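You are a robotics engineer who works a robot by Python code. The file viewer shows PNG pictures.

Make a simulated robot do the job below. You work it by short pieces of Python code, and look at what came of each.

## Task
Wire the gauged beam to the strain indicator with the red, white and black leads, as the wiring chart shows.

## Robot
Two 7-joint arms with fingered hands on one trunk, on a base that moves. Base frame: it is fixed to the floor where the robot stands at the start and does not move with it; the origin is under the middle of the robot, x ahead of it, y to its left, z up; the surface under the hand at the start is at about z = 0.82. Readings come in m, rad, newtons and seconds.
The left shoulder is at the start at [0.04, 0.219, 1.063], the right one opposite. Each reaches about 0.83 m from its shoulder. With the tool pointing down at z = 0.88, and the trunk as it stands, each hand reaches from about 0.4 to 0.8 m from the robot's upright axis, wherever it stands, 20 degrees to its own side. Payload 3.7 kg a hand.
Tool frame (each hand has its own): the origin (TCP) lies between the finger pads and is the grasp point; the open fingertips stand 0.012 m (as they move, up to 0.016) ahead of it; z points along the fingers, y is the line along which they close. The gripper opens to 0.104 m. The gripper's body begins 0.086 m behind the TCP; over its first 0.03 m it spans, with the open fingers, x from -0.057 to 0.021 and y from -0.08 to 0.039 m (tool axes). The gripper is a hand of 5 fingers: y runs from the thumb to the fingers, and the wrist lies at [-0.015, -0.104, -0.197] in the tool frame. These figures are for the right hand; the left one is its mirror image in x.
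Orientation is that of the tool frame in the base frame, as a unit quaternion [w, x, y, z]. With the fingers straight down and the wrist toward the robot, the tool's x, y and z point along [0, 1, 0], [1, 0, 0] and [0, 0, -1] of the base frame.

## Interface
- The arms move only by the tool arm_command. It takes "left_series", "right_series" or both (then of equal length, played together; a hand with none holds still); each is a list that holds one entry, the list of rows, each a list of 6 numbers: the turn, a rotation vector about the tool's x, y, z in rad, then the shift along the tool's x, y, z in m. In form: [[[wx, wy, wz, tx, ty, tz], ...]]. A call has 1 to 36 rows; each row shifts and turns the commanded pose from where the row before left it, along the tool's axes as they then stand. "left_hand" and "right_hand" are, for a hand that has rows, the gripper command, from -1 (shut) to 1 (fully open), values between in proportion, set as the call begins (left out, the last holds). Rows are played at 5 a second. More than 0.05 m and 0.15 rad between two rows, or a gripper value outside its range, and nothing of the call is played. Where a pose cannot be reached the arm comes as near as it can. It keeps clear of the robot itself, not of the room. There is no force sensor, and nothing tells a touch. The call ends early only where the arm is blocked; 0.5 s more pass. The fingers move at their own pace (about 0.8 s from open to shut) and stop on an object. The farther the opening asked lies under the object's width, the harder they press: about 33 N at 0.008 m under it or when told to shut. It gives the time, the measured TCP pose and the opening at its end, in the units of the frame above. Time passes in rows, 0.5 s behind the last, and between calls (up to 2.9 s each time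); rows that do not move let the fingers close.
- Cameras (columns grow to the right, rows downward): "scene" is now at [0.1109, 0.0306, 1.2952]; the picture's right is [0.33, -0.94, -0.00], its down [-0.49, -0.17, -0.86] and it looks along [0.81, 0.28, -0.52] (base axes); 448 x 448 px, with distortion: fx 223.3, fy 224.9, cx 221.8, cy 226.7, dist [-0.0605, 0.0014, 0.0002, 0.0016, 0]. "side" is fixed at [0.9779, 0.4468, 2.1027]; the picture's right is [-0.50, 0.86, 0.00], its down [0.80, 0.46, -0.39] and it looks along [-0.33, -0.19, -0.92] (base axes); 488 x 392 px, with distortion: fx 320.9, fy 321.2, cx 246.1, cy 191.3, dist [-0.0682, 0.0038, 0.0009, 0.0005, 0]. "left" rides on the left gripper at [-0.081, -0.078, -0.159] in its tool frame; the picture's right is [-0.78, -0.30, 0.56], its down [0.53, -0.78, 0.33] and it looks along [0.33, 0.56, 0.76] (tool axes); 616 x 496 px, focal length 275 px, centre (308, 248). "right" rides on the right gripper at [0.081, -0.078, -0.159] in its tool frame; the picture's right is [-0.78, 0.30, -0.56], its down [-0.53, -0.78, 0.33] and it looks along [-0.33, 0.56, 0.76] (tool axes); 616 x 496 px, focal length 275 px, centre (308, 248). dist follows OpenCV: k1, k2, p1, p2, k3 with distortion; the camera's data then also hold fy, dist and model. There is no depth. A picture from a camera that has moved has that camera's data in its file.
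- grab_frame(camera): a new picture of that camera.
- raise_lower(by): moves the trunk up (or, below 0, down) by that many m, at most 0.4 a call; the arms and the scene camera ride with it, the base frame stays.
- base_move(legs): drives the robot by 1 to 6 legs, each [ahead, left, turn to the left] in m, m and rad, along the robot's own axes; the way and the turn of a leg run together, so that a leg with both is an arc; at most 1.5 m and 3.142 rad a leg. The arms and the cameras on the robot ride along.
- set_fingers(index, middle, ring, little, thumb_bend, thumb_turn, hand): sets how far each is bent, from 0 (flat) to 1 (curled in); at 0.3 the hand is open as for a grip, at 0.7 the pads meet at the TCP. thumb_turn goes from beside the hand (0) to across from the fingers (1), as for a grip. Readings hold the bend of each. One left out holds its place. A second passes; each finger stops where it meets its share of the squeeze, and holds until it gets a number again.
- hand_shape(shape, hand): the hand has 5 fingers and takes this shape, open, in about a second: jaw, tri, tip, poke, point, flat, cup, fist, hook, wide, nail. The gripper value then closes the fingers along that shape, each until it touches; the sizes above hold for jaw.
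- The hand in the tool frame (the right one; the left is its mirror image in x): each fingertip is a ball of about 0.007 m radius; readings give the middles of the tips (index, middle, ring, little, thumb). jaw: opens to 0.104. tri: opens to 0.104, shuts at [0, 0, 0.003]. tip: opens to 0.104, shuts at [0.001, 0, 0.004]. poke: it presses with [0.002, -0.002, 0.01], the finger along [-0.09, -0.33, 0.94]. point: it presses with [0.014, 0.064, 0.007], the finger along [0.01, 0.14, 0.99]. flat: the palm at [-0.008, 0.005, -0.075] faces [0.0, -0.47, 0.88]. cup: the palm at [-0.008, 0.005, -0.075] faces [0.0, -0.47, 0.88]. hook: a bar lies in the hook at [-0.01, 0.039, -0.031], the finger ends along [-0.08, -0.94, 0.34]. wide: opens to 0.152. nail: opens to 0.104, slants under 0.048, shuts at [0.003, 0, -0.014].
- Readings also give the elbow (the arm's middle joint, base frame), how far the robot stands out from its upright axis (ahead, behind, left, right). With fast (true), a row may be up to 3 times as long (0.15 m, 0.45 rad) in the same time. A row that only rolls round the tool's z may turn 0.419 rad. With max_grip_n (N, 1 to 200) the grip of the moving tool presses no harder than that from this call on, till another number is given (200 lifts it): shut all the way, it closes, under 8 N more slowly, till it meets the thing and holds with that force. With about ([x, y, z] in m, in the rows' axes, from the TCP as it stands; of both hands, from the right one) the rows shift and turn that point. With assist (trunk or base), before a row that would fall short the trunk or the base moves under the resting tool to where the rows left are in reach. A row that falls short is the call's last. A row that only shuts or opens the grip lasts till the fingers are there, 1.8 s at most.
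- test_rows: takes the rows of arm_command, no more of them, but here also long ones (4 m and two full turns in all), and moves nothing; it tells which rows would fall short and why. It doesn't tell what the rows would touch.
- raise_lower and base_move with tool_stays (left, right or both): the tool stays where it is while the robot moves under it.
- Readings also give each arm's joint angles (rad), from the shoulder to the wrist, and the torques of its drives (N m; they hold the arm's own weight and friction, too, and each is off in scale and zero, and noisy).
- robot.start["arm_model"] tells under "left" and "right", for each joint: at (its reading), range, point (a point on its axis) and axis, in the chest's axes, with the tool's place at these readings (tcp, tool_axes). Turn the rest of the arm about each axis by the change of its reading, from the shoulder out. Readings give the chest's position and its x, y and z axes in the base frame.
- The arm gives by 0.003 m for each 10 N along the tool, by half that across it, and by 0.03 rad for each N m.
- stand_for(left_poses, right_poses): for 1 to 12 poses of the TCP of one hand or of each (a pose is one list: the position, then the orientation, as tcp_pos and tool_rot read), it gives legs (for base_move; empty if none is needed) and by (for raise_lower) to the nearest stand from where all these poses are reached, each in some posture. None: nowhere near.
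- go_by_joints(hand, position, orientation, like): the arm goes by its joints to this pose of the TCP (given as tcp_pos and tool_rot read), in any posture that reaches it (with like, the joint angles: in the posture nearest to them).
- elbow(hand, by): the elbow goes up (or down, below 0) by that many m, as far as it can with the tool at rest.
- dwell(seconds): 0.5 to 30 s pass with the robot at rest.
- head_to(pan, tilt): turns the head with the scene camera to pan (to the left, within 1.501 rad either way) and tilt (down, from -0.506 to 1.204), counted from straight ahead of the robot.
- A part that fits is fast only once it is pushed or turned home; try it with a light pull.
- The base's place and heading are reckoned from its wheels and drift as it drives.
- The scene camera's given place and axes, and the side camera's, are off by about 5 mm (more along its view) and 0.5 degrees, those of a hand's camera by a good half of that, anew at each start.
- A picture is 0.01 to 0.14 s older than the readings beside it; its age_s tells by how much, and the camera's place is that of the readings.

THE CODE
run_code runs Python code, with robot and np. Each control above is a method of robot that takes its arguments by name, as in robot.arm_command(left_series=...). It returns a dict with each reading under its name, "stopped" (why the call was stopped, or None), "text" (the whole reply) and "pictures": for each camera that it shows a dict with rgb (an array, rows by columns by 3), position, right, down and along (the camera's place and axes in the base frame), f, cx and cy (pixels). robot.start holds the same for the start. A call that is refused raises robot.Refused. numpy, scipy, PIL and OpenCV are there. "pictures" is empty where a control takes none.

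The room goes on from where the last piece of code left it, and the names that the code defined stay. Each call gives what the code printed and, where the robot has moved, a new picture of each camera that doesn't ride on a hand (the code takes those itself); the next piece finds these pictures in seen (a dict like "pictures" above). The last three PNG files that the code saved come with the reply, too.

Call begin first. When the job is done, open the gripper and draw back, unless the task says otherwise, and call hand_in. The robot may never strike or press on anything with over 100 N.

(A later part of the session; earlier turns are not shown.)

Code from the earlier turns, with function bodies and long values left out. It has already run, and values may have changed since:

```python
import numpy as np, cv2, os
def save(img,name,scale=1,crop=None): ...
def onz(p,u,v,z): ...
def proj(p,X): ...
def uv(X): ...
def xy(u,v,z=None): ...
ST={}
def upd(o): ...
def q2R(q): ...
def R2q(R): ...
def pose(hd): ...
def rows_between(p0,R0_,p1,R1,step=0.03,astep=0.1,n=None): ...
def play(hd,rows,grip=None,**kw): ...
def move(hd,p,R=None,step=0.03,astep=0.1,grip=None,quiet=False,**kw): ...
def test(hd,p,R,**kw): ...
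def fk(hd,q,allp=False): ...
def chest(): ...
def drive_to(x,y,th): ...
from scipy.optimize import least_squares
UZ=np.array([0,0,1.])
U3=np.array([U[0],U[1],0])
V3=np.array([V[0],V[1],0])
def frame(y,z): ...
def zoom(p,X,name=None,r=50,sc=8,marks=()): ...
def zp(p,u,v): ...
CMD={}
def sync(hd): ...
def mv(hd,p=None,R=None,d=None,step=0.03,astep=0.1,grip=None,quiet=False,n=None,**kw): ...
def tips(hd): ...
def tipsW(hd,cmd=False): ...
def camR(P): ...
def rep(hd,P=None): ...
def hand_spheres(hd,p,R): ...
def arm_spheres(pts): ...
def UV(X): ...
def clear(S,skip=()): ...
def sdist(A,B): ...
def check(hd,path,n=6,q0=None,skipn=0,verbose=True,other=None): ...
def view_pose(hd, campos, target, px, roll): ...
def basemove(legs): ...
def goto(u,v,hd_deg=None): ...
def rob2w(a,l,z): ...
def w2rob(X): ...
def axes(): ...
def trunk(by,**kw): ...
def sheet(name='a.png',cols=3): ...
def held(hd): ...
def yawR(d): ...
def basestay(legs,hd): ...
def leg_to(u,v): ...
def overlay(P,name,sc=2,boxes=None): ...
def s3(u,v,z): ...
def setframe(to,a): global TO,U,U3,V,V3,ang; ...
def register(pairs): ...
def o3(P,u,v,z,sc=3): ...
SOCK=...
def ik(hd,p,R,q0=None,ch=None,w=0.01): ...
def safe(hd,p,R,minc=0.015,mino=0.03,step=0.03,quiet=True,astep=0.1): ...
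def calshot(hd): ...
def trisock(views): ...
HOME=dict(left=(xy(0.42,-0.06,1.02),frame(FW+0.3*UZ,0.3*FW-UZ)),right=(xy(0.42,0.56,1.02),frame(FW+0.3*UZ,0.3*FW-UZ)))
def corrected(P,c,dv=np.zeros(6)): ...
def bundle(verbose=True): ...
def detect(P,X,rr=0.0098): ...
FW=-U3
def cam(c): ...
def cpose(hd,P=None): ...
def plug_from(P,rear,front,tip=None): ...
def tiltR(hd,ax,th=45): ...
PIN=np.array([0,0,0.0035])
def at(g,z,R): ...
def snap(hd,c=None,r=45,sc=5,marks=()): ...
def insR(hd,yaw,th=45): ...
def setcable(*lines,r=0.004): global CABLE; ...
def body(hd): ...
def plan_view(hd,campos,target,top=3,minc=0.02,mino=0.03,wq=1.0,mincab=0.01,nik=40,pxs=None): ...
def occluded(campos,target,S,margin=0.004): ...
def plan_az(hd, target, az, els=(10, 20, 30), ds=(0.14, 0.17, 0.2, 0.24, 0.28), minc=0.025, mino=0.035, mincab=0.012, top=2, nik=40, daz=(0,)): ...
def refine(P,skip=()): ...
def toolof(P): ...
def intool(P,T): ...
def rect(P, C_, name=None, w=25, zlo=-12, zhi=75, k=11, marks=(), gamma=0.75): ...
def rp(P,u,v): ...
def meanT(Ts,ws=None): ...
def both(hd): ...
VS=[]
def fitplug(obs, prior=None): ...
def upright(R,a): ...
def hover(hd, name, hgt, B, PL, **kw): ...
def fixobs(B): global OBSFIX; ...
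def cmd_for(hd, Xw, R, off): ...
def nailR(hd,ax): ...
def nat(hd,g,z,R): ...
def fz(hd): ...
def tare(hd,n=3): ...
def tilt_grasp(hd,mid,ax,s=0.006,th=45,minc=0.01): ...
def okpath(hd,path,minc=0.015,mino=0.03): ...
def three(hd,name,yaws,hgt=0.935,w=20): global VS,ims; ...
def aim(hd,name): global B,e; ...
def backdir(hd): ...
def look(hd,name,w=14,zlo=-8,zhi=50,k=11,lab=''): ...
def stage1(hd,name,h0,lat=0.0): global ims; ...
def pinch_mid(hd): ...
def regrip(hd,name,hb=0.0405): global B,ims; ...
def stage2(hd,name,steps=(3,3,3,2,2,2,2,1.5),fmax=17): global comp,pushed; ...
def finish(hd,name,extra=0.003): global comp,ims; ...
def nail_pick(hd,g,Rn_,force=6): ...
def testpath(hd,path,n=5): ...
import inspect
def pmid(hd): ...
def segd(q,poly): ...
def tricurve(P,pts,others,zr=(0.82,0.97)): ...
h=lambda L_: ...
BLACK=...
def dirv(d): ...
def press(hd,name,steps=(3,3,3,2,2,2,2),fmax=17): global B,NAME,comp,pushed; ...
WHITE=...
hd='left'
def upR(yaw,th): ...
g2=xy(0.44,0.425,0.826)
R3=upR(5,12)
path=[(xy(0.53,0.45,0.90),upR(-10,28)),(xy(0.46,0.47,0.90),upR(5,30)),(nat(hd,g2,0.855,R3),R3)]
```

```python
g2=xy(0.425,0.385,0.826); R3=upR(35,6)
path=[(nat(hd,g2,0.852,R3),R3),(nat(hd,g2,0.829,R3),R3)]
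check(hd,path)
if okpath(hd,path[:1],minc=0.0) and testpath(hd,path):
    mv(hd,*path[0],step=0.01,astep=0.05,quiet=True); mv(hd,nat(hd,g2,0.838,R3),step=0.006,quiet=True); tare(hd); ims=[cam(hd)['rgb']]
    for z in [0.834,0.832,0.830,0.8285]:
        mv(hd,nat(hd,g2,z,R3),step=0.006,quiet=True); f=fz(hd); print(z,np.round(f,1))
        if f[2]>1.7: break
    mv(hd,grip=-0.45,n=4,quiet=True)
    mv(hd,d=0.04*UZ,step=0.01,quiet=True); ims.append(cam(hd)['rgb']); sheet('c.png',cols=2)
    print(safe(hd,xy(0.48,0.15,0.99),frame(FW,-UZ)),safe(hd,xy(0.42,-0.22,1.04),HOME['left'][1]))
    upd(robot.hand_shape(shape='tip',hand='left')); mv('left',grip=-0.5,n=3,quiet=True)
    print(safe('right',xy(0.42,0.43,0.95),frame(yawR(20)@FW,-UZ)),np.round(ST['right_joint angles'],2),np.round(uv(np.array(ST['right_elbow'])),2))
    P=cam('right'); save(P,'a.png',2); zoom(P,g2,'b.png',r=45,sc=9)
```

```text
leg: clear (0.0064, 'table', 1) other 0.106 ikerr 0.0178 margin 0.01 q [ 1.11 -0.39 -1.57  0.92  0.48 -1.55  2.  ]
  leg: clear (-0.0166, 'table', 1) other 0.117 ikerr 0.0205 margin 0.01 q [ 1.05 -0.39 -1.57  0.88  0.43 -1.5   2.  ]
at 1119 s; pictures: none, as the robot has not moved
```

```python
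g2=xy(0.435,0.35,0.826); R3=upR(28,8)
path=[(nat(hd,g2,0.852,R3),R3),(nat(hd,g2,0.829,R3),R3)]
check(hd,path)
if okpath(hd,path[:1],minc=0.0) and testpath(hd,path):
    mv(hd,*path[0],step=0.01,astep=0.05,quiet=True); mv(hd,nat(hd,g2,0.838,R3),step=0.006,quiet=True); tare(hd); ims=[cam(hd)['rgb']]
    for z in [0.834,0.832,0.830,0.8285]:
        mv(hd,nat(hd,g2,z,R3),step=0.006,quiet=True); f=fz(hd); print(z,np.round(f,1))
        if f[2]>1.7: break
    mv(hd,grip=-0.45,n=4,quiet=True)
    mv(hd,d=0.04*UZ,step=0.01,quiet=True); ims.append(cam(hd)['rgb']); sheet('c.png',cols=2)
    print(safe(hd,xy(0.48,0.15,0.99),frame(FW,-UZ)),safe(hd,xy(0.42,-0.22,1.04),HOME['left'][1]))
    upd(robot.hand_shape(shape='tip',hand='left')); mv('left',grip=-0.5,n=3,quiet=True)
    print(safe('right',xy(0.43,0.40,0.95),frame(yawR(20)@FW,-UZ)),np.round(ST['right_joint angles'],2),np.round(uv(np.array(ST['right_elbow'])),2))
    P=cam('right'); save(P,'a.png',2); zoom(P,g2,'b.png',r=45,sc=9)
```

```text
leg: clear (0.0064, 'table', 1) other 0.110 ikerr 0.0001 margin 0.08 q [ 1.09 -0.27 -1.57  1.12  0.45 -1.58  1.96]
  leg: clear (-0.0166, 'table', 1) other 0.141 ikerr 0.0000 margin 0.12 q [ 1.06 -0.28 -1.6   1.06  0.43 -1.53  1.97]
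every row is in reach
0.834 [-0.   0.  -0.3]
0.832 [-1.1  0.5 -0.9]
0.83 [-0.5  0.8 -0.5]
0.8285 [-0.6  0.2  1. ]
True True
True [ 1.63  1.04 -1.86  2.01  1.   -0.86  0.87] [0.69 0.67 1.22]
b.png origin 153 247 scale 9
at 1140 s; pictures: scene, side, c.png, a.png, b.png
```

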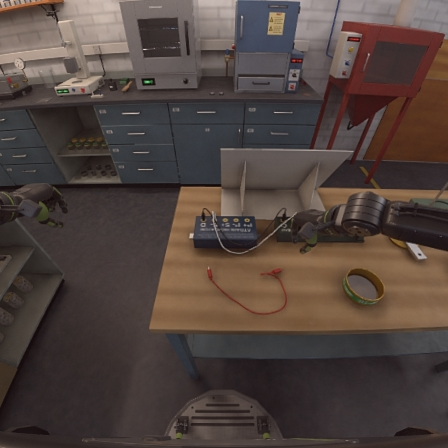

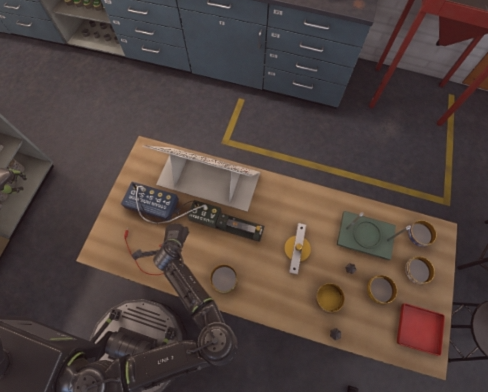

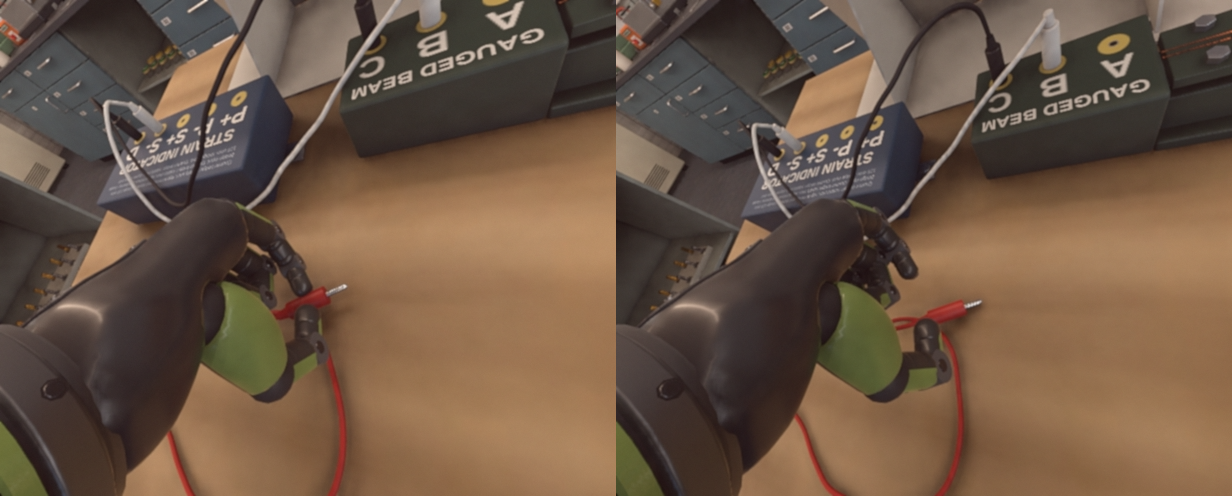

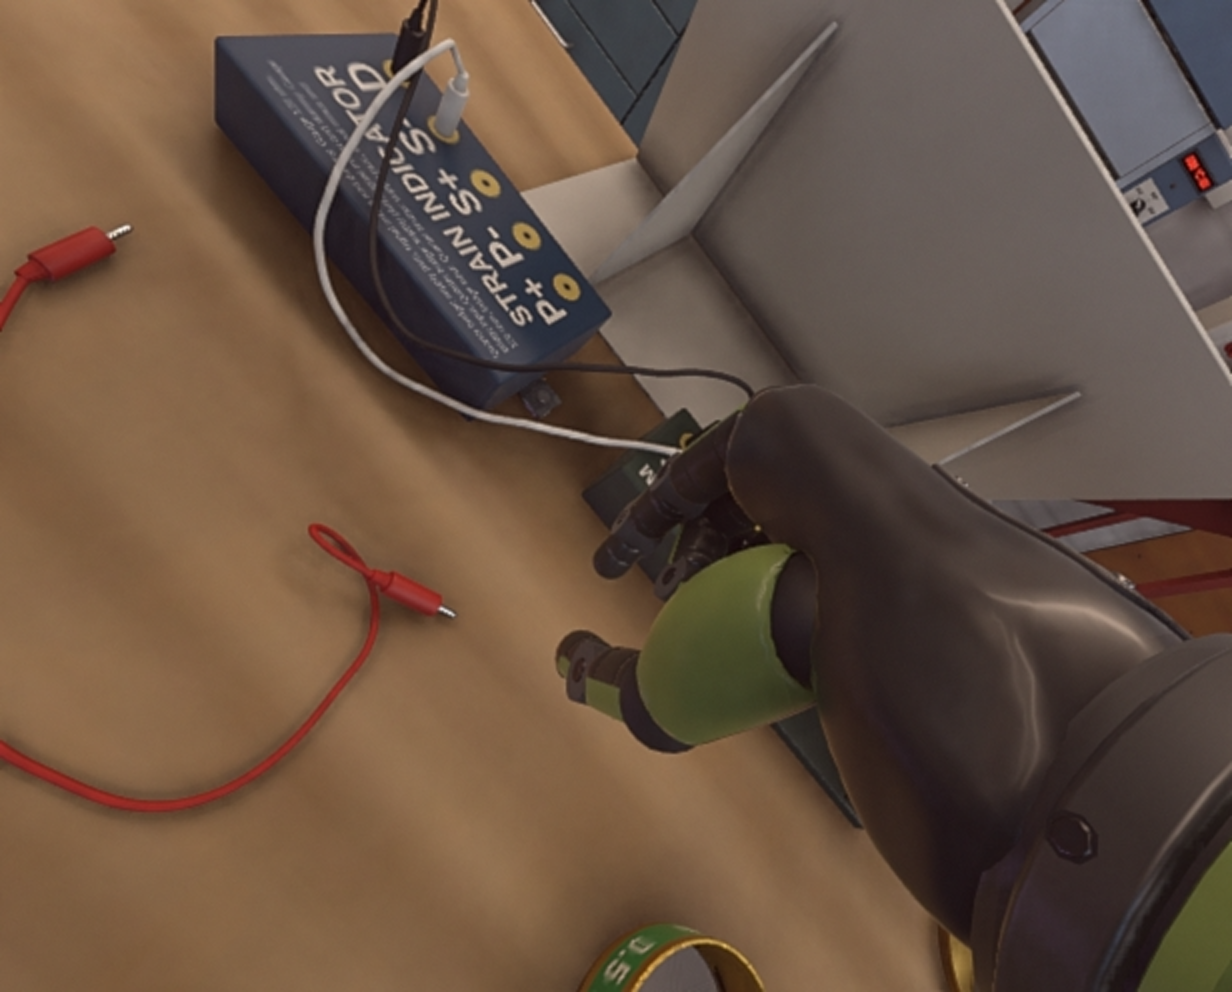

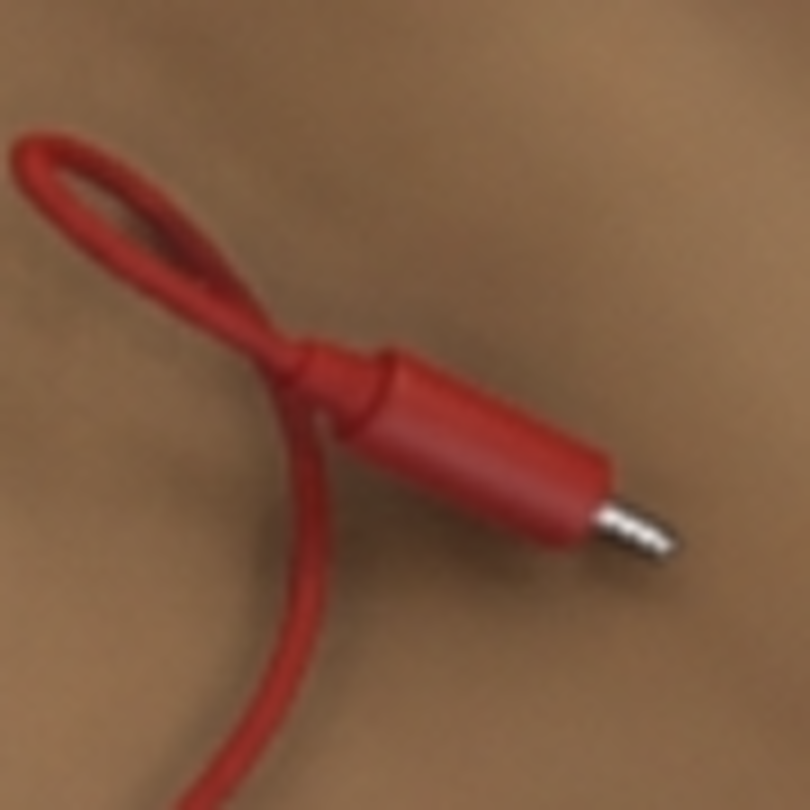

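```python
hd='right'
P1=P; pxs1=[zp(P1,*a) for a in ((366,398),(582,503),(678,548))]
mid,ax=plug_from(P1,(366,398),(582,503),(678,548))
print(safe(hd,mid+0.03*ax+0.075*UZ+0.03*np.cross(UZ,ax),frame(yawR(25)@FW,-UZ)))
P2=cam(hd); zoom(P2,mid,'a.png',r=55,sc=8)
Rs=tiltR(hd,ax,45); print(safe(hd,mid+0.05*UZ,Rs),np.round(ST['right_joint angles'],2))
P3=cam(hd); zoom(P3,mid,'b.png',r=55,sc=8);
```

```text
plug mid uv [0.4325 0.3582 0.826 ] len 0.0256 pin 0.0119 dir (0=fwd,+left) -67.7
True
a.png origin 156 281 scale 8
True [ 1.45  0.48 -2.06  1.96  0.37 -1.61  1.13]
b.png origin 182 235 scale 8
at 1144 s; pictures: scene, side, a.png, b.png
```

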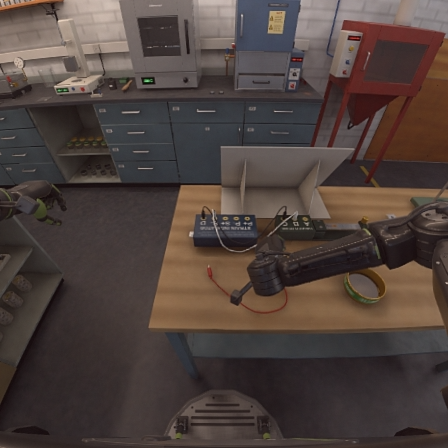

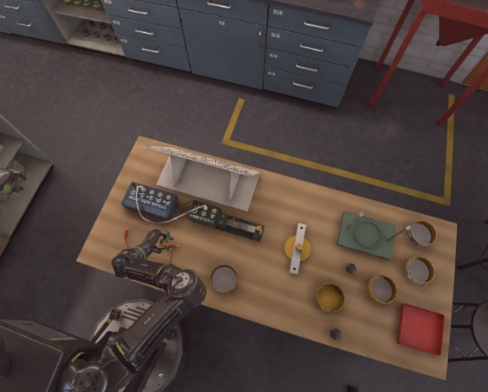

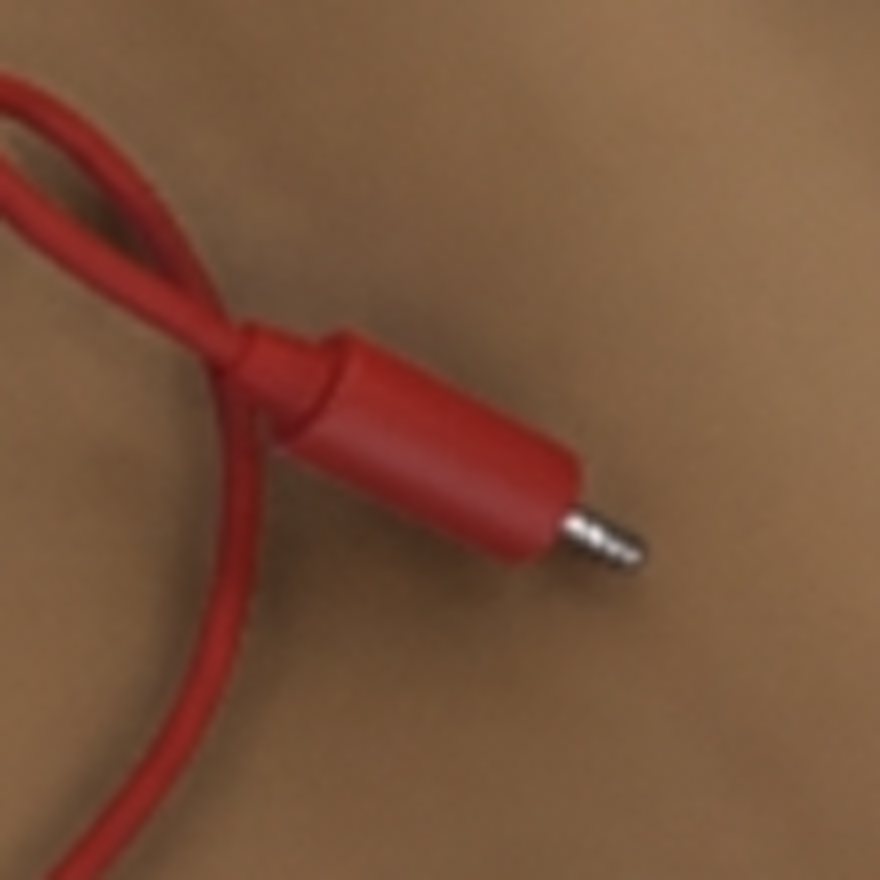

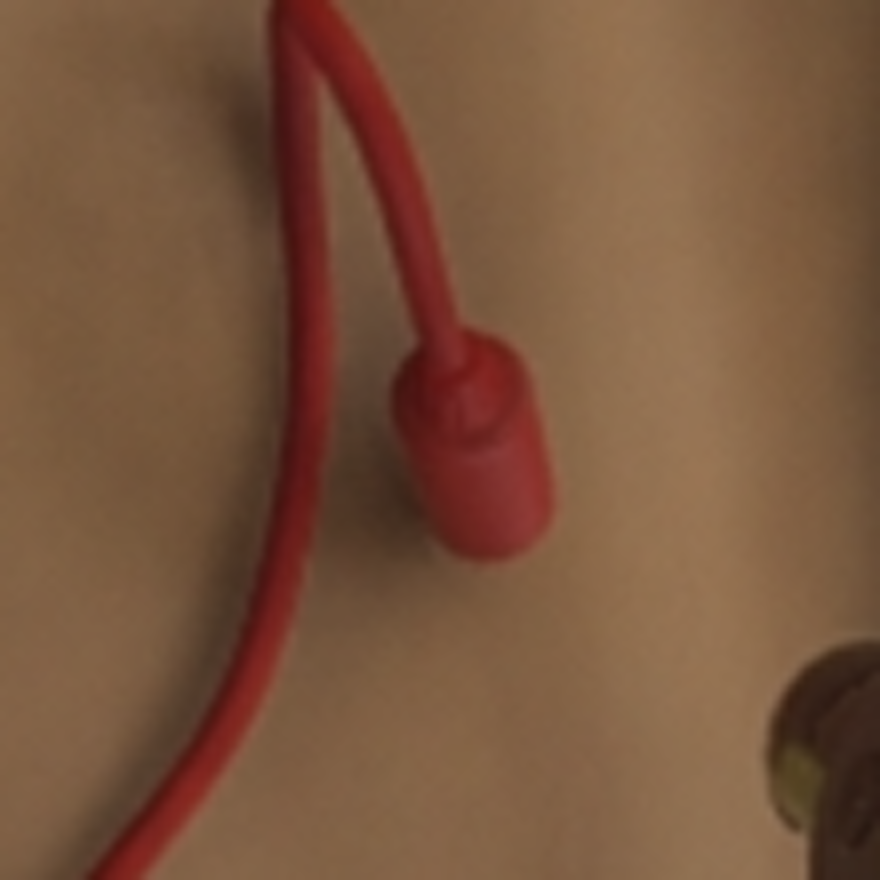

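```python
obs=[(P1,pxs1),(P2,[zp(P2,*a) for a in ((312,392),(549,510),(648,557))]),(P3,[zp(P3,*a) for a in ((461,389),(492,503))])]
def f(x):
    a=yawR(x[3])@FW*np.cos(np.deg2rad(x[4]))-UZ*np.sin(np.deg2rad(x[4])); r=[]
    for Q,px in obs:
        for s,q in zip((-0.014,0.014,0.028),px): r+=list(proj(Q,x[:3]+s*a)-np.array(q))
    return np.array(r)
s_=least_squares(f,np.r_[mid,-68,10],x_scale=[.001,.001,.001,1,1]); x=s_.x
print(np.round(uv(x[:3]),4),x[3:],np.round(f(x),1))
a3=yawR(x[3])@FW*np.cos(np.deg2rad(x[4]))-UZ*np.sin(np.deg2rad(x[4])); print('tip',uv(x[:3]+0.028*a3))
rep(hd,P3)
# cable on the table, in plug axes (along, toward thumb)
axh=yawR(x[3])@FW; yv=np.cross(UZ,axh)
for px in ((228,380),(243,450),(235,590),(200,700),(130,810)):
    X=onz(*zp(P2,*px),0.822) if False else None
    q=zp(P2,*px); d=P2['along']+P2['right']*(q[0]-P2['cx'])/P2['f']+P2['down']*(q[1]-P2['cy'])/P2['f']; X=P2['position']+d*(0.822-P2['position'][2])/d[2]-x[:3]; print(np.round([X@axh*1000,X@yv*1000],1))
```

```text
Traceback (most recent call last):
  File "code143", line 7, in <module>
    s_=least_squares(f,np.r_[mid,-68,10],x_scale=[.001,.001,.001,1,1]); x=s_.x
  File "code143", line 5, in f
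    for s,q in zip((-0.014,0.014,0.028),px): r+=list(proj(Q,x[:3]+s*a)-np.array(q))
                                                     ~~~~~~~~~~~~~~~~~^~~~~~~~~~~~
ValueError: operands could not be broadcast together with shapes (2,) (3,)
at 1144 s; pictures: none, as the robot has not moved
```

```python
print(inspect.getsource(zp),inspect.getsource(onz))
obs=[(Q,[a[1:] for a in px]) for Q,px in obs]
s_=least_squares(f,np.r_[mid,-68,10],x_scale=[.001,.001,.001,1,1]); x=s_.x
print(np.round(uv(x[:3]),4),x[3:],np.round(f(x),1))
a3=yawR(x[3])@FW*np.cos(np.deg2rad(x[4]))-UZ*np.sin(np.deg2rad(x[4])); print('tip',uv(x[:3]+0.028*a3))
rep(hd,P3)
axh=yawR(x[3])@FW; yv=np.cross(UZ,axh)
for px in ((228,380),(243,450),(235,590),(200,700),(130,810)):
    X=onz(*zp(P2,*px),0.822)-x[:3]; print(np.round([X@axh*1000,X@yv*1000],1))
```

```text
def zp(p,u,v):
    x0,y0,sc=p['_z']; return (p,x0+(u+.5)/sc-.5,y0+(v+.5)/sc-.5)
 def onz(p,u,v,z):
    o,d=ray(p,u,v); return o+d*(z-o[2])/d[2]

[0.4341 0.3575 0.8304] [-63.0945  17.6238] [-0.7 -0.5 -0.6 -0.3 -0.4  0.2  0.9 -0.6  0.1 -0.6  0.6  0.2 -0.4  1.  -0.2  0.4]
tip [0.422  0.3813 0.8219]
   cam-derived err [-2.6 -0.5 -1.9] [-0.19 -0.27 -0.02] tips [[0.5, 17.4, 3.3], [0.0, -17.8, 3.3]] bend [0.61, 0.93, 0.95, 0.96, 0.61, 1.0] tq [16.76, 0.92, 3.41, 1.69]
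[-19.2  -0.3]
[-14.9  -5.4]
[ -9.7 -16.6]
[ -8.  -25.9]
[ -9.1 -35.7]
at 1144 s; pictures: none, as the robot has not moved
```

```python
g=x[:3]-0.006*a3; Rg=tiltR(hd,axh,45+x[4]); mk=[g,x[:3]-0.014*a3,x[:3]+0.028*a3]
mv(hd,at(g,0.865,Rg),Rg,step=0.015,astep=0.07,quiet=True); mv(hd,at(g,0.848,Rg),step=0.008,grip=-0.6,quiet=True)
ims=[]; P=snap(hd,marks=mk); er=(toolof(P)[0]+pose(hd)[0])/2-CMD[hd][0]; print('err uvz',np.array([U3,V3,UZ])@er)
gc=g-er
mv(hd,at(gc,gc[2]+0.006,Rg),step=0.006,quiet=True); mv(hd,grip=-0.66,n=3,quiet=True); tare(hd); snap(hd,marks=mk)
for dz in (0.003,0.0005):
    mv(hd,at(gc,gc[2]+dz,Rg),step=0.004,quiet=True); f_=fz(hd); print(dz,np.round(f_,1),uv(pose(hd)[0]+pose(hd)[1]@PIN)-uv(g))
    if f_[2]>3: break
snap(hd,marks=mk); sheet(cols=3)
```

```text
cam-derived err [-2.2 -1.1 -1.9] [ 0.01 -0.43  0.13] tips [[0.5, 17.4, 3.3], [0.0, -17.8, 3.3]] bend [0.61, 0.93, 0.95, 0.96, 0.61, 1.0] tq [15.53, 0.13, 3.57, 1.98]
err uvz [-0.002  -0.0007 -0.0018]
   cam-derived err [-1.5 -0.9 -2.1] [-0.12 -0.28  0.2 ] tips [[0.3, 15.9, 4.0], [-0.5, -16.3, 2.7]] bend [0.63, 0.93, 0.95, 0.96, 0.63, 1.0] tq [15.19, 0.67, 3.61, 1.89]
0.003 [1.2 0.5 1.6] [0.0007 0.0002 0.0035]
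0.0005 [1.9 0.3 1.9] [-0.0006 -0.0003  0.0024]
   cam-derived err [-1.4 -0.7 -1.8] [-0.04 -0.47  0.2 ] tips [[0.3, 15.9, 4.0], [-0.5, -16.3, 2.7]] bend [0.63, 0.93, 0.95, 0.96, 0.63, 1.0] tq [15.38, 0.58, 3.86, 1.35]
at 1150 s; pictures: scene, side, a.png
```

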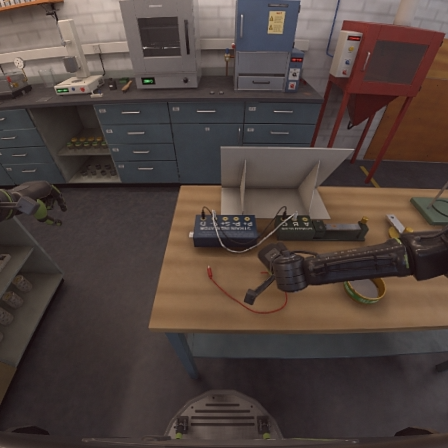

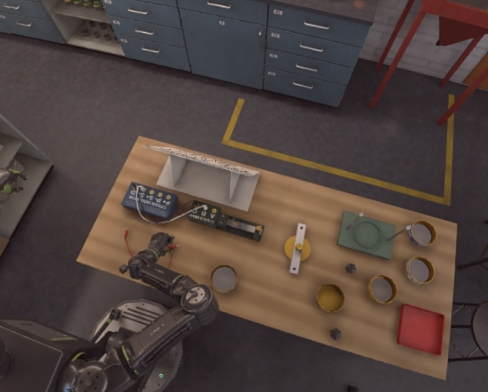

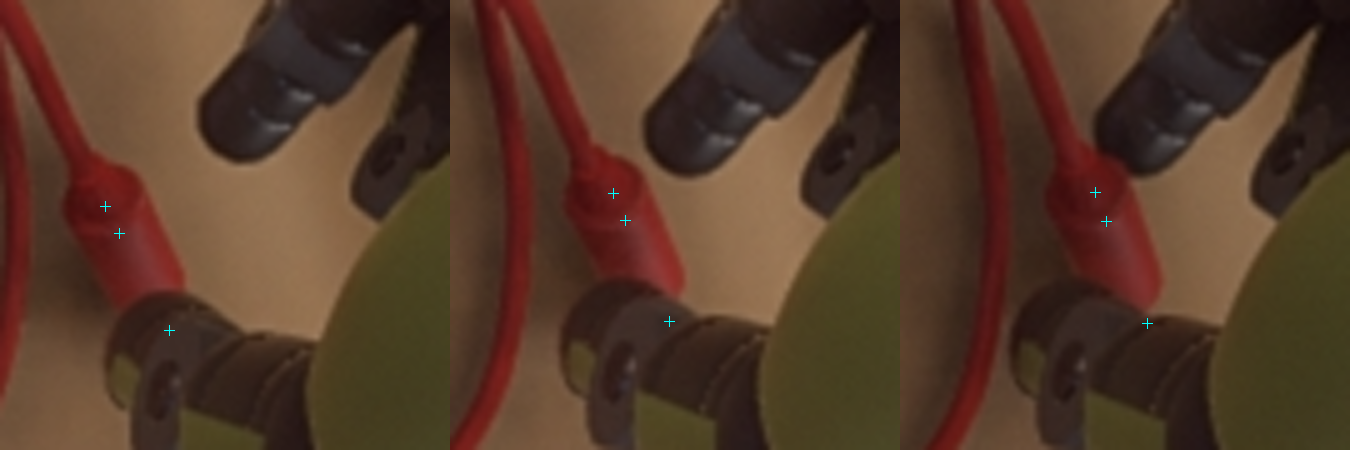

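```python
ims=[]
mv(hd,d=-0.001*UZ,quiet=True)
mv(hd,grip=-1,max_grip_n=6,n=6,quiet=True); snap(hd)
mv(hd,d=[0,0,0.024],step=0.008,quiet=True); snap(hd); print('held',held(hd))
mv(hd,grip=-1,max_grip_n=8,n=2,quiet=True); mv(hd,d=[0,0,0.04],step=0.012,quiet=True); snap(hd,r=112,sc=2); ims[-1]=cv2.resize(ims[-1],(450,450)); sheet()
Ri=insR(hd,20)
path=[(xy(0.42,0.44,0.96),frame(yawR(5)@FW,-UZ)),(at(xy(0.36,0.49,0),0.97,Ri),Ri),(at(xy(0.29,0.48,0),0.955,Ri),Ri),(at(SOCK['A'],0.938,Ri),Ri)]
r=check(hd,path); print(okpath(hd,path)); testpath(hd,path)
```

```text
cam-derived err [-2.5 -2.1 -1.2] [-0.09 -0.3   0.16] tips [[1.9, 10.9, 4.3], [0.4, -12.2, 1.9]] bend [0.67, 1.0, 1.0, 1.0, 0.65, 1.0] tq [15.14, 0.5, 3.55, 1.69]
   cam-derived err [-1.  -0.7 -1.6] [-0.06 -0.32  0.09] tips [[1.9, 10.9, 4.3], [0.4, -12.2, 1.9]] bend [0.67, 1.0, 1.0, 1.0, 0.65, 1.0] tq [16.06, 0.63, 4.06, 0.69]
held True
   cam-derived err [-0.6 -0.2 -2. ] [-0.12 -0.37  0.23] tips [[1.0, 9.8, 2.3], [0.4, -12.2, 1.9]] bend [0.68, 1.0, 1.0, 1.0, 0.66, 1.0] tq [15.72, -0.08, 4.2, 1.07]
  leg: clear (0.0795, 'table', 1) other 0.318 ikerr 0.0000 margin 0.43 q [ 1.56  1.1  -1.72  2.01  0.95 -1.03  1.03]
  leg: clear (0.0947, 'beam2', 0) other 0.318 ikerr 0.0000 margin 0.55 q [ 1.34  1.29 -1.62  1.74  1.28 -0.35  1.24]
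  leg: clear (0.0531, 'plugB', 0) other 0.318 ikerr 0.0000 margin 0.82 q [ 1.32  1.07 -1.59  1.43  1.51 -0.35  1.  ]
  leg: clear (0.0289, 'plugB', 1) other 0.318 ikerr 0.0000 margin 0.99 q [ 1.26  0.93 -1.52  1.23  1.67 -0.36  0.78]
True
every row is in reach
at 1156 s; pictures: scene, side, a.png
```

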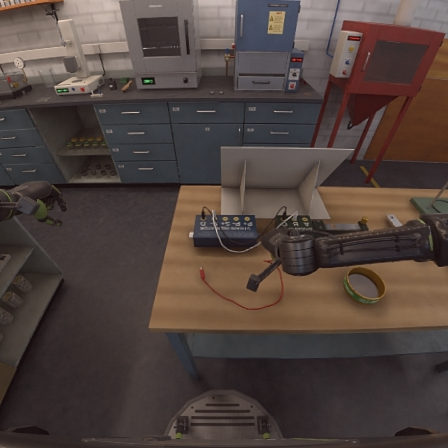

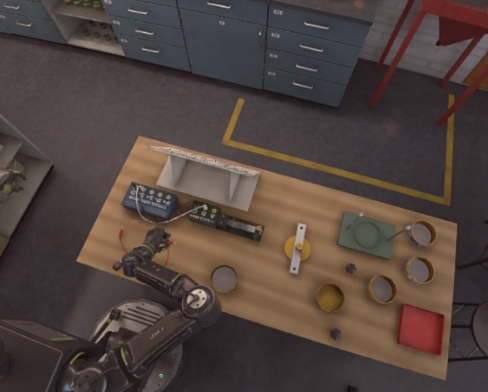

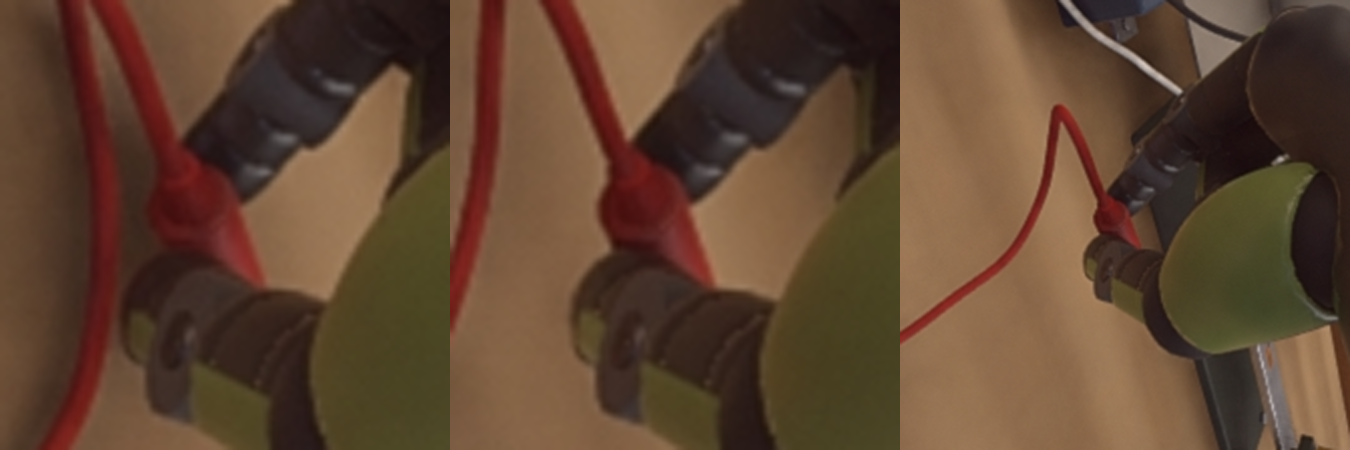

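```python
Ri=insR(hd,30)
path=[(xy(0.45,0.46,0.96),frame(yawR(0)@FW,-UZ)),(at(xy(0.43,0.54,0),0.98,insR(hd,30,25)),insR(hd,30,25)),(at(xy(0.30,0.49,0),0.96,Ri),Ri),(at(SOCK['A'],0.938,Ri),Ri)]
r=check(hd,path)
if okpath(hd,path) and testpath(hd,path):
    ims=[]
    for p,R in path:
        o=mv(hd,p,R,step=0.013,astep=0.06,quiet=True)
        ims.append(cv2.resize(cam('scene')['rgb'][160:340,160:380],None,fx=3,fy=3,interpolation=cv2.INTER_CUBIC)); print(held(hd),np.round(ST['right_joint angles'],2),np.round(uv(np.array(ST['right_elbow'])),2))
        if not held(hd) or o.get('stopped'): break
    sheet(cols=2); save(cam(hd),'b.png',2)
```

```text
leg: clear (0.0795, 'table', 1) other 0.318 ikerr 0.0000 margin 0.37 q [ 1.55  1.2  -1.72  2.12  0.9  -1.09  1.13]
  leg: clear (0.1084, 'sieve', 1) other 0.318 ikerr 0.0000 margin 0.40 q [ 1.48  1.45 -1.64  2.05  0.92 -0.86  1.53]
  leg: clear (0.0684, 'plugB', 0) other 0.318 ikerr 0.0000 margin 0.53 q [ 1.32  1.13 -1.59  1.59  0.9  -0.43  1.7 ]
  leg: clear (0.027, 'plugB', 1) other 0.318 ikerr 0.0000 margin 0.95 q [ 1.3   0.96 -1.61  1.37  0.98 -0.37  1.61]
every row is in reach
True [ 1.61  1.19 -1.8   2.13  0.89 -1.07  1.16] [0.74 0.7  1.21]
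True [ 1.52  1.45 -1.71  2.05  0.9  -0.85  1.56] [0.82 0.73 1.2 ]
True [ 1.44  1.13 -1.75  1.6   0.85 -0.38  1.8 ] [0.72 0.69 1.18]
True [ 1.41  0.96 -1.77  1.38  0.94 -0.32  1.74] [0.68 0.66 1.17]
at 1167 s; pictures: scene, side, a.png, b.png
```

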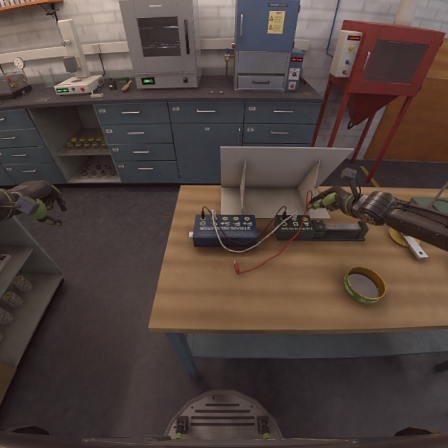

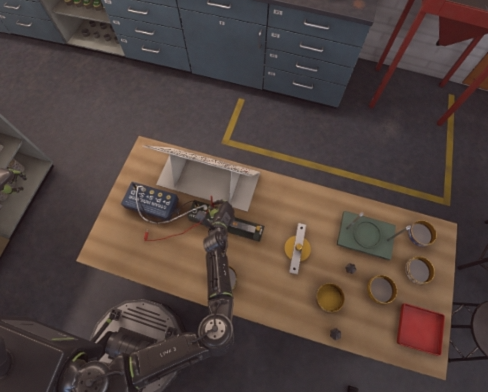

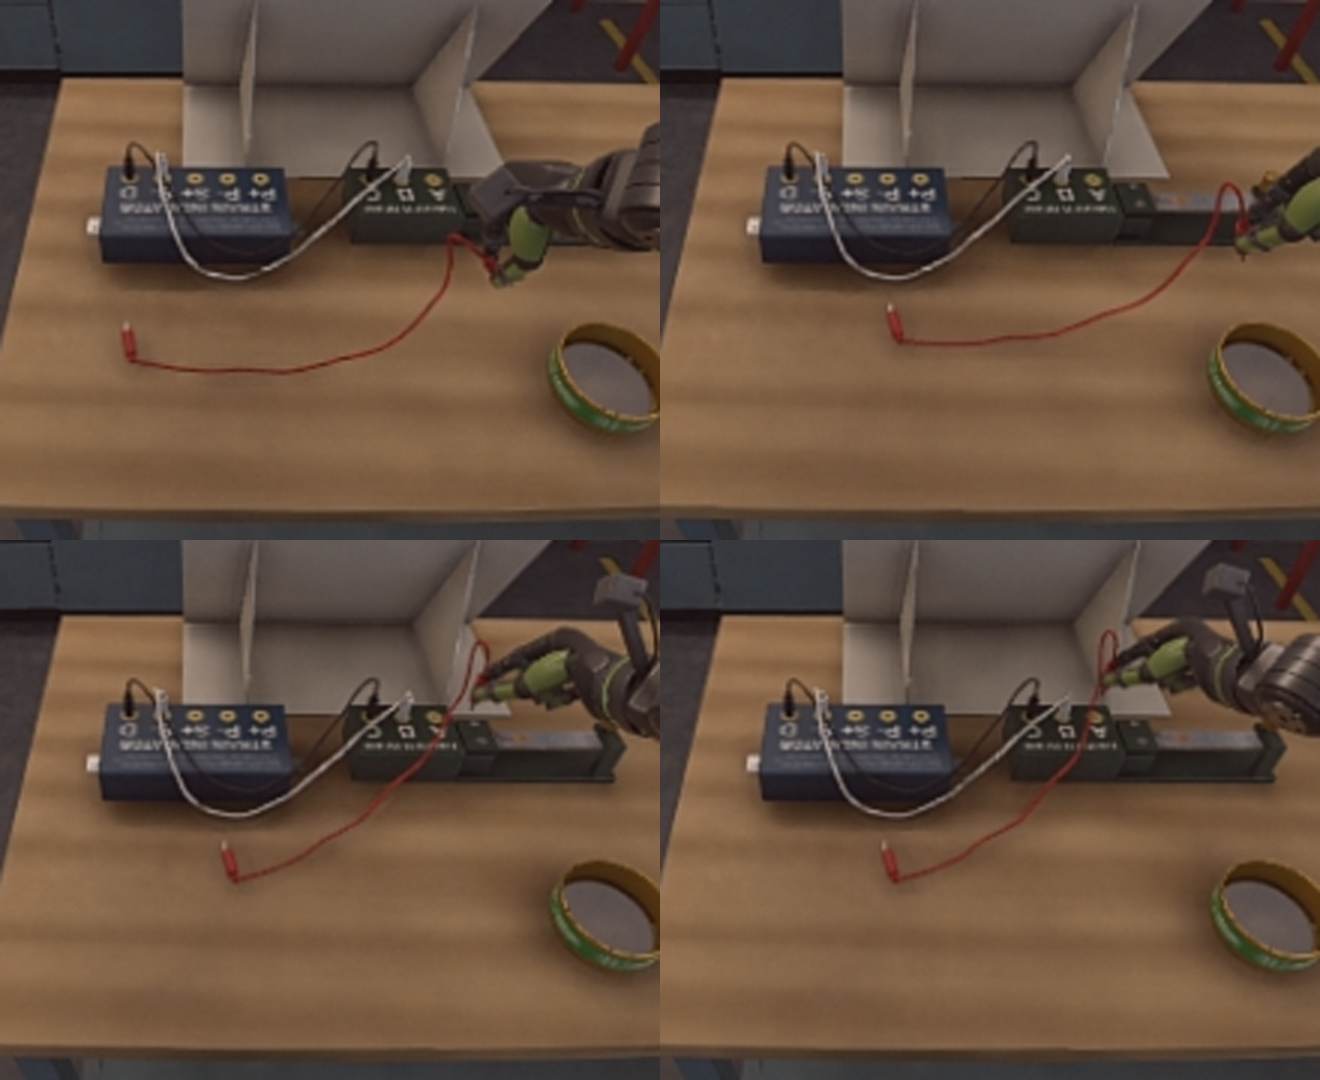

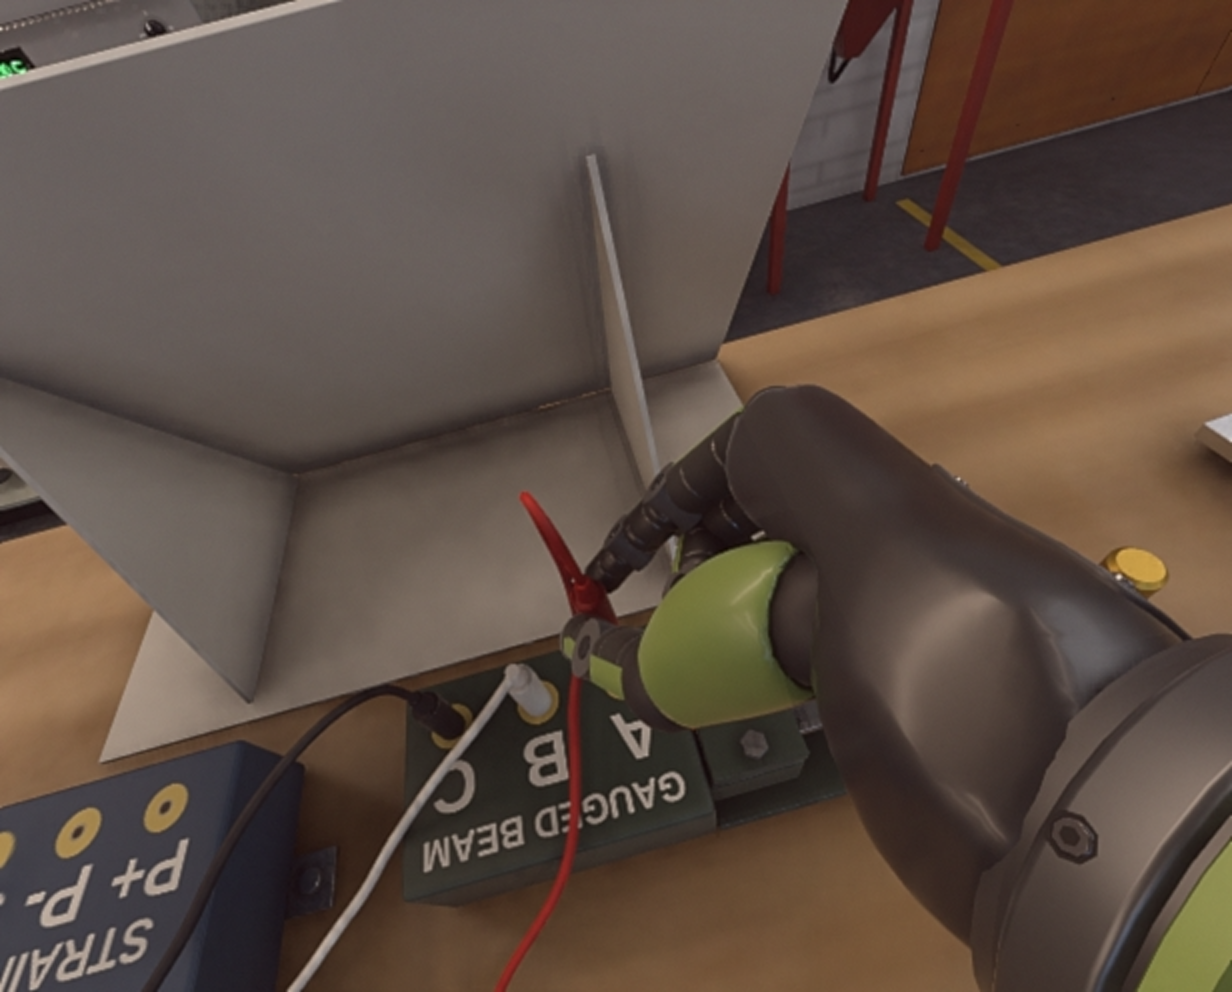

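```python
RED=[(0.254,0.476,0.955),(0.245,0.465,0.985),(0.25,0.455,0.95),(0.28,0.45,0.90),(0.34,0.42,0.86),(0.39,0.35,0.83),(0.43,0.245,0.823)]
setcable(BLACK,WHITE,RED,r=0.003)
NAME='A'
for az in (-5,8,18,28,40):
    G=plan_az('left',SOCK['A']+0.025*UZ,az,els=(14,20,26),ds=(0.15,0.17,0.19,0.22,0.25))
upd(robot.elbow(hand='right',by=-0.05)); print(held(hd),np.round(ST['right_joint angles'],2))
```

```text
az -5 no view 0
az 8 no view 71
az 18 el 14 d 0.22 tcp [0.286 0.317 0.956] px (0.8, -0.5) margin 0.16 (0.0686, 'ind', 1) other 0.108 turn 0.79
az 18 el 26 d 0.22 tcp [0.281 0.314 0.949] px (0.8, -0.5) margin 0.16 (0.0625, 'ind', 1) other 0.083 turn 0.54
az 28 el 14 d 0.19 tcp [0.236 0.32  0.922] px (0.8, -0.5) margin 0.15 (0.0351, 'ind', 1) other 0.112 turn 0.68
az 28 el 14 d 0.22 tcp [0.261 0.307 0.93 ] px (0.8, -0.5) margin 0.28 (0.0414, 'ind', 1) other 0.129 turn 0.68
az 40 el 20 d 0.22 tcp [0.229 0.306 0.916] px (0.8, -0.5) margin 0.32 (0.0291, 'ind', 1) other 0.137 turn 0.60
az 40 el 14 d 0.22 tcp [0.225 0.312 0.941] px (0.8, -0.5) margin 0.33 (0.0487, 'gl2', 0) other 0.132 turn 0.84
True [ 1.13  0.95 -1.33  1.37  0.98 -0.46  1.47]
at 1168 s; pictures: scene, side
```

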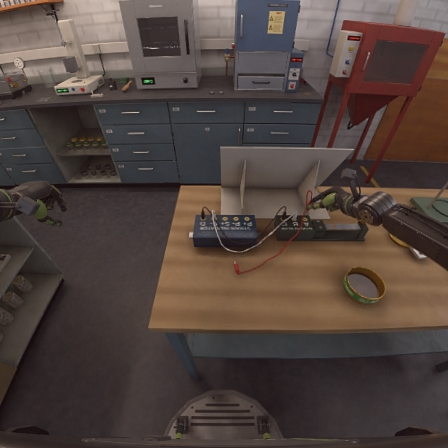

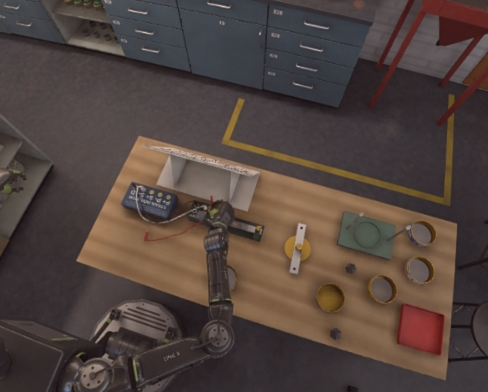

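```python
G=plan_az('left',SOCK['A']+0.025*UZ,18,els=(14,17),ds=(0.2,0.21,0.22),daz=(-2,0,3),top=4)
p_,R_=G[0][1:3]
ok=safe('left',p_+0.07*UZ+0.05*U3,R_) and safe('left',p_,R_,step=0.02)
print(ok)
if ok:
    three('right','A',[55,-5,25],hgt=0.938)
    save(VS[-1],'b.png',2); print(np.round(ST['right_joint angles'],2))
```

```text
az 21 el 14 d 0.21 tcp [0.268 0.32  0.957] px (0.8, -0.5) margin 0.17 (0.069, 'plugC', 0) other 0.105 turn 0.82
az 21 el 17 d 0.21 tcp [0.265 0.323 0.963] px (0.8, -0.5) margin 0.17 (0.0694, 'plugC', 0) other 0.103 turn 0.82
az 21 el 17 d 0.21 tcp [0.257 0.343 0.953] px (0.6, -0.4) margin 0.15 (0.0451, 'plugC', 0) other 0.084 turn 0.84
az 21 el 14 d 0.22 tcp [0.277 0.317 0.959] px (0.8, -0.5) margin 0.20 (0.0715, 'ind', 1) other 0.110 turn 0.82
True
  refine right [0. 0. 0.] {}
  refine left [0.4 0.9 1.1] {'P+': [-0.1, 0.0], 'A': [0.0, -0.1]}
  tool-cmd (u,v,z) mm [-3.1  0.  -1.3] [-0.39 -0.22 -0.  ] tips [[1.1, 11.2, 4.6], [1.3, -11.3, 3.3]]
  refine right [ 0.3 -0.   0. ] {'P-': [-0.0, -0.0], 'P+': [0.0, 0.0]}
  refine left [0.3 0.8 1. ] {'P-': [-0.0, -0.0], 'P+': [-0.0, 0.0], 'A': [0.0, -0.1]}
  tool-cmd (u,v,z) mm [-2.4  0.6 -1.5] [-0.29  0.06  0.12] tips [[1.1, 11.2, 4.6], [-0.8, -11.1, 3.6]]
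  refine right [ 0.8  0.4 -0.6] {'P+': [0.0, 0.1]}
  refine left [0.4 0.9 1.1] {'P-': [-0.0, -0.0], 'P+': [-0.0, 0.0], 'A': [0.0, -0.1]}
  tool-cmd (u,v,z) mm [-2.7  1.2 -2.4] [-0.3  -0.12  0.01] tips [[1.1, 11.2, 4.6], [-0.6, -11.7, 2.7]]
[ 1.25  0.95 -1.51  1.31  1.28 -0.36  1.22]
at 1184 s; pictures: scene, side, a.png, b.png
```

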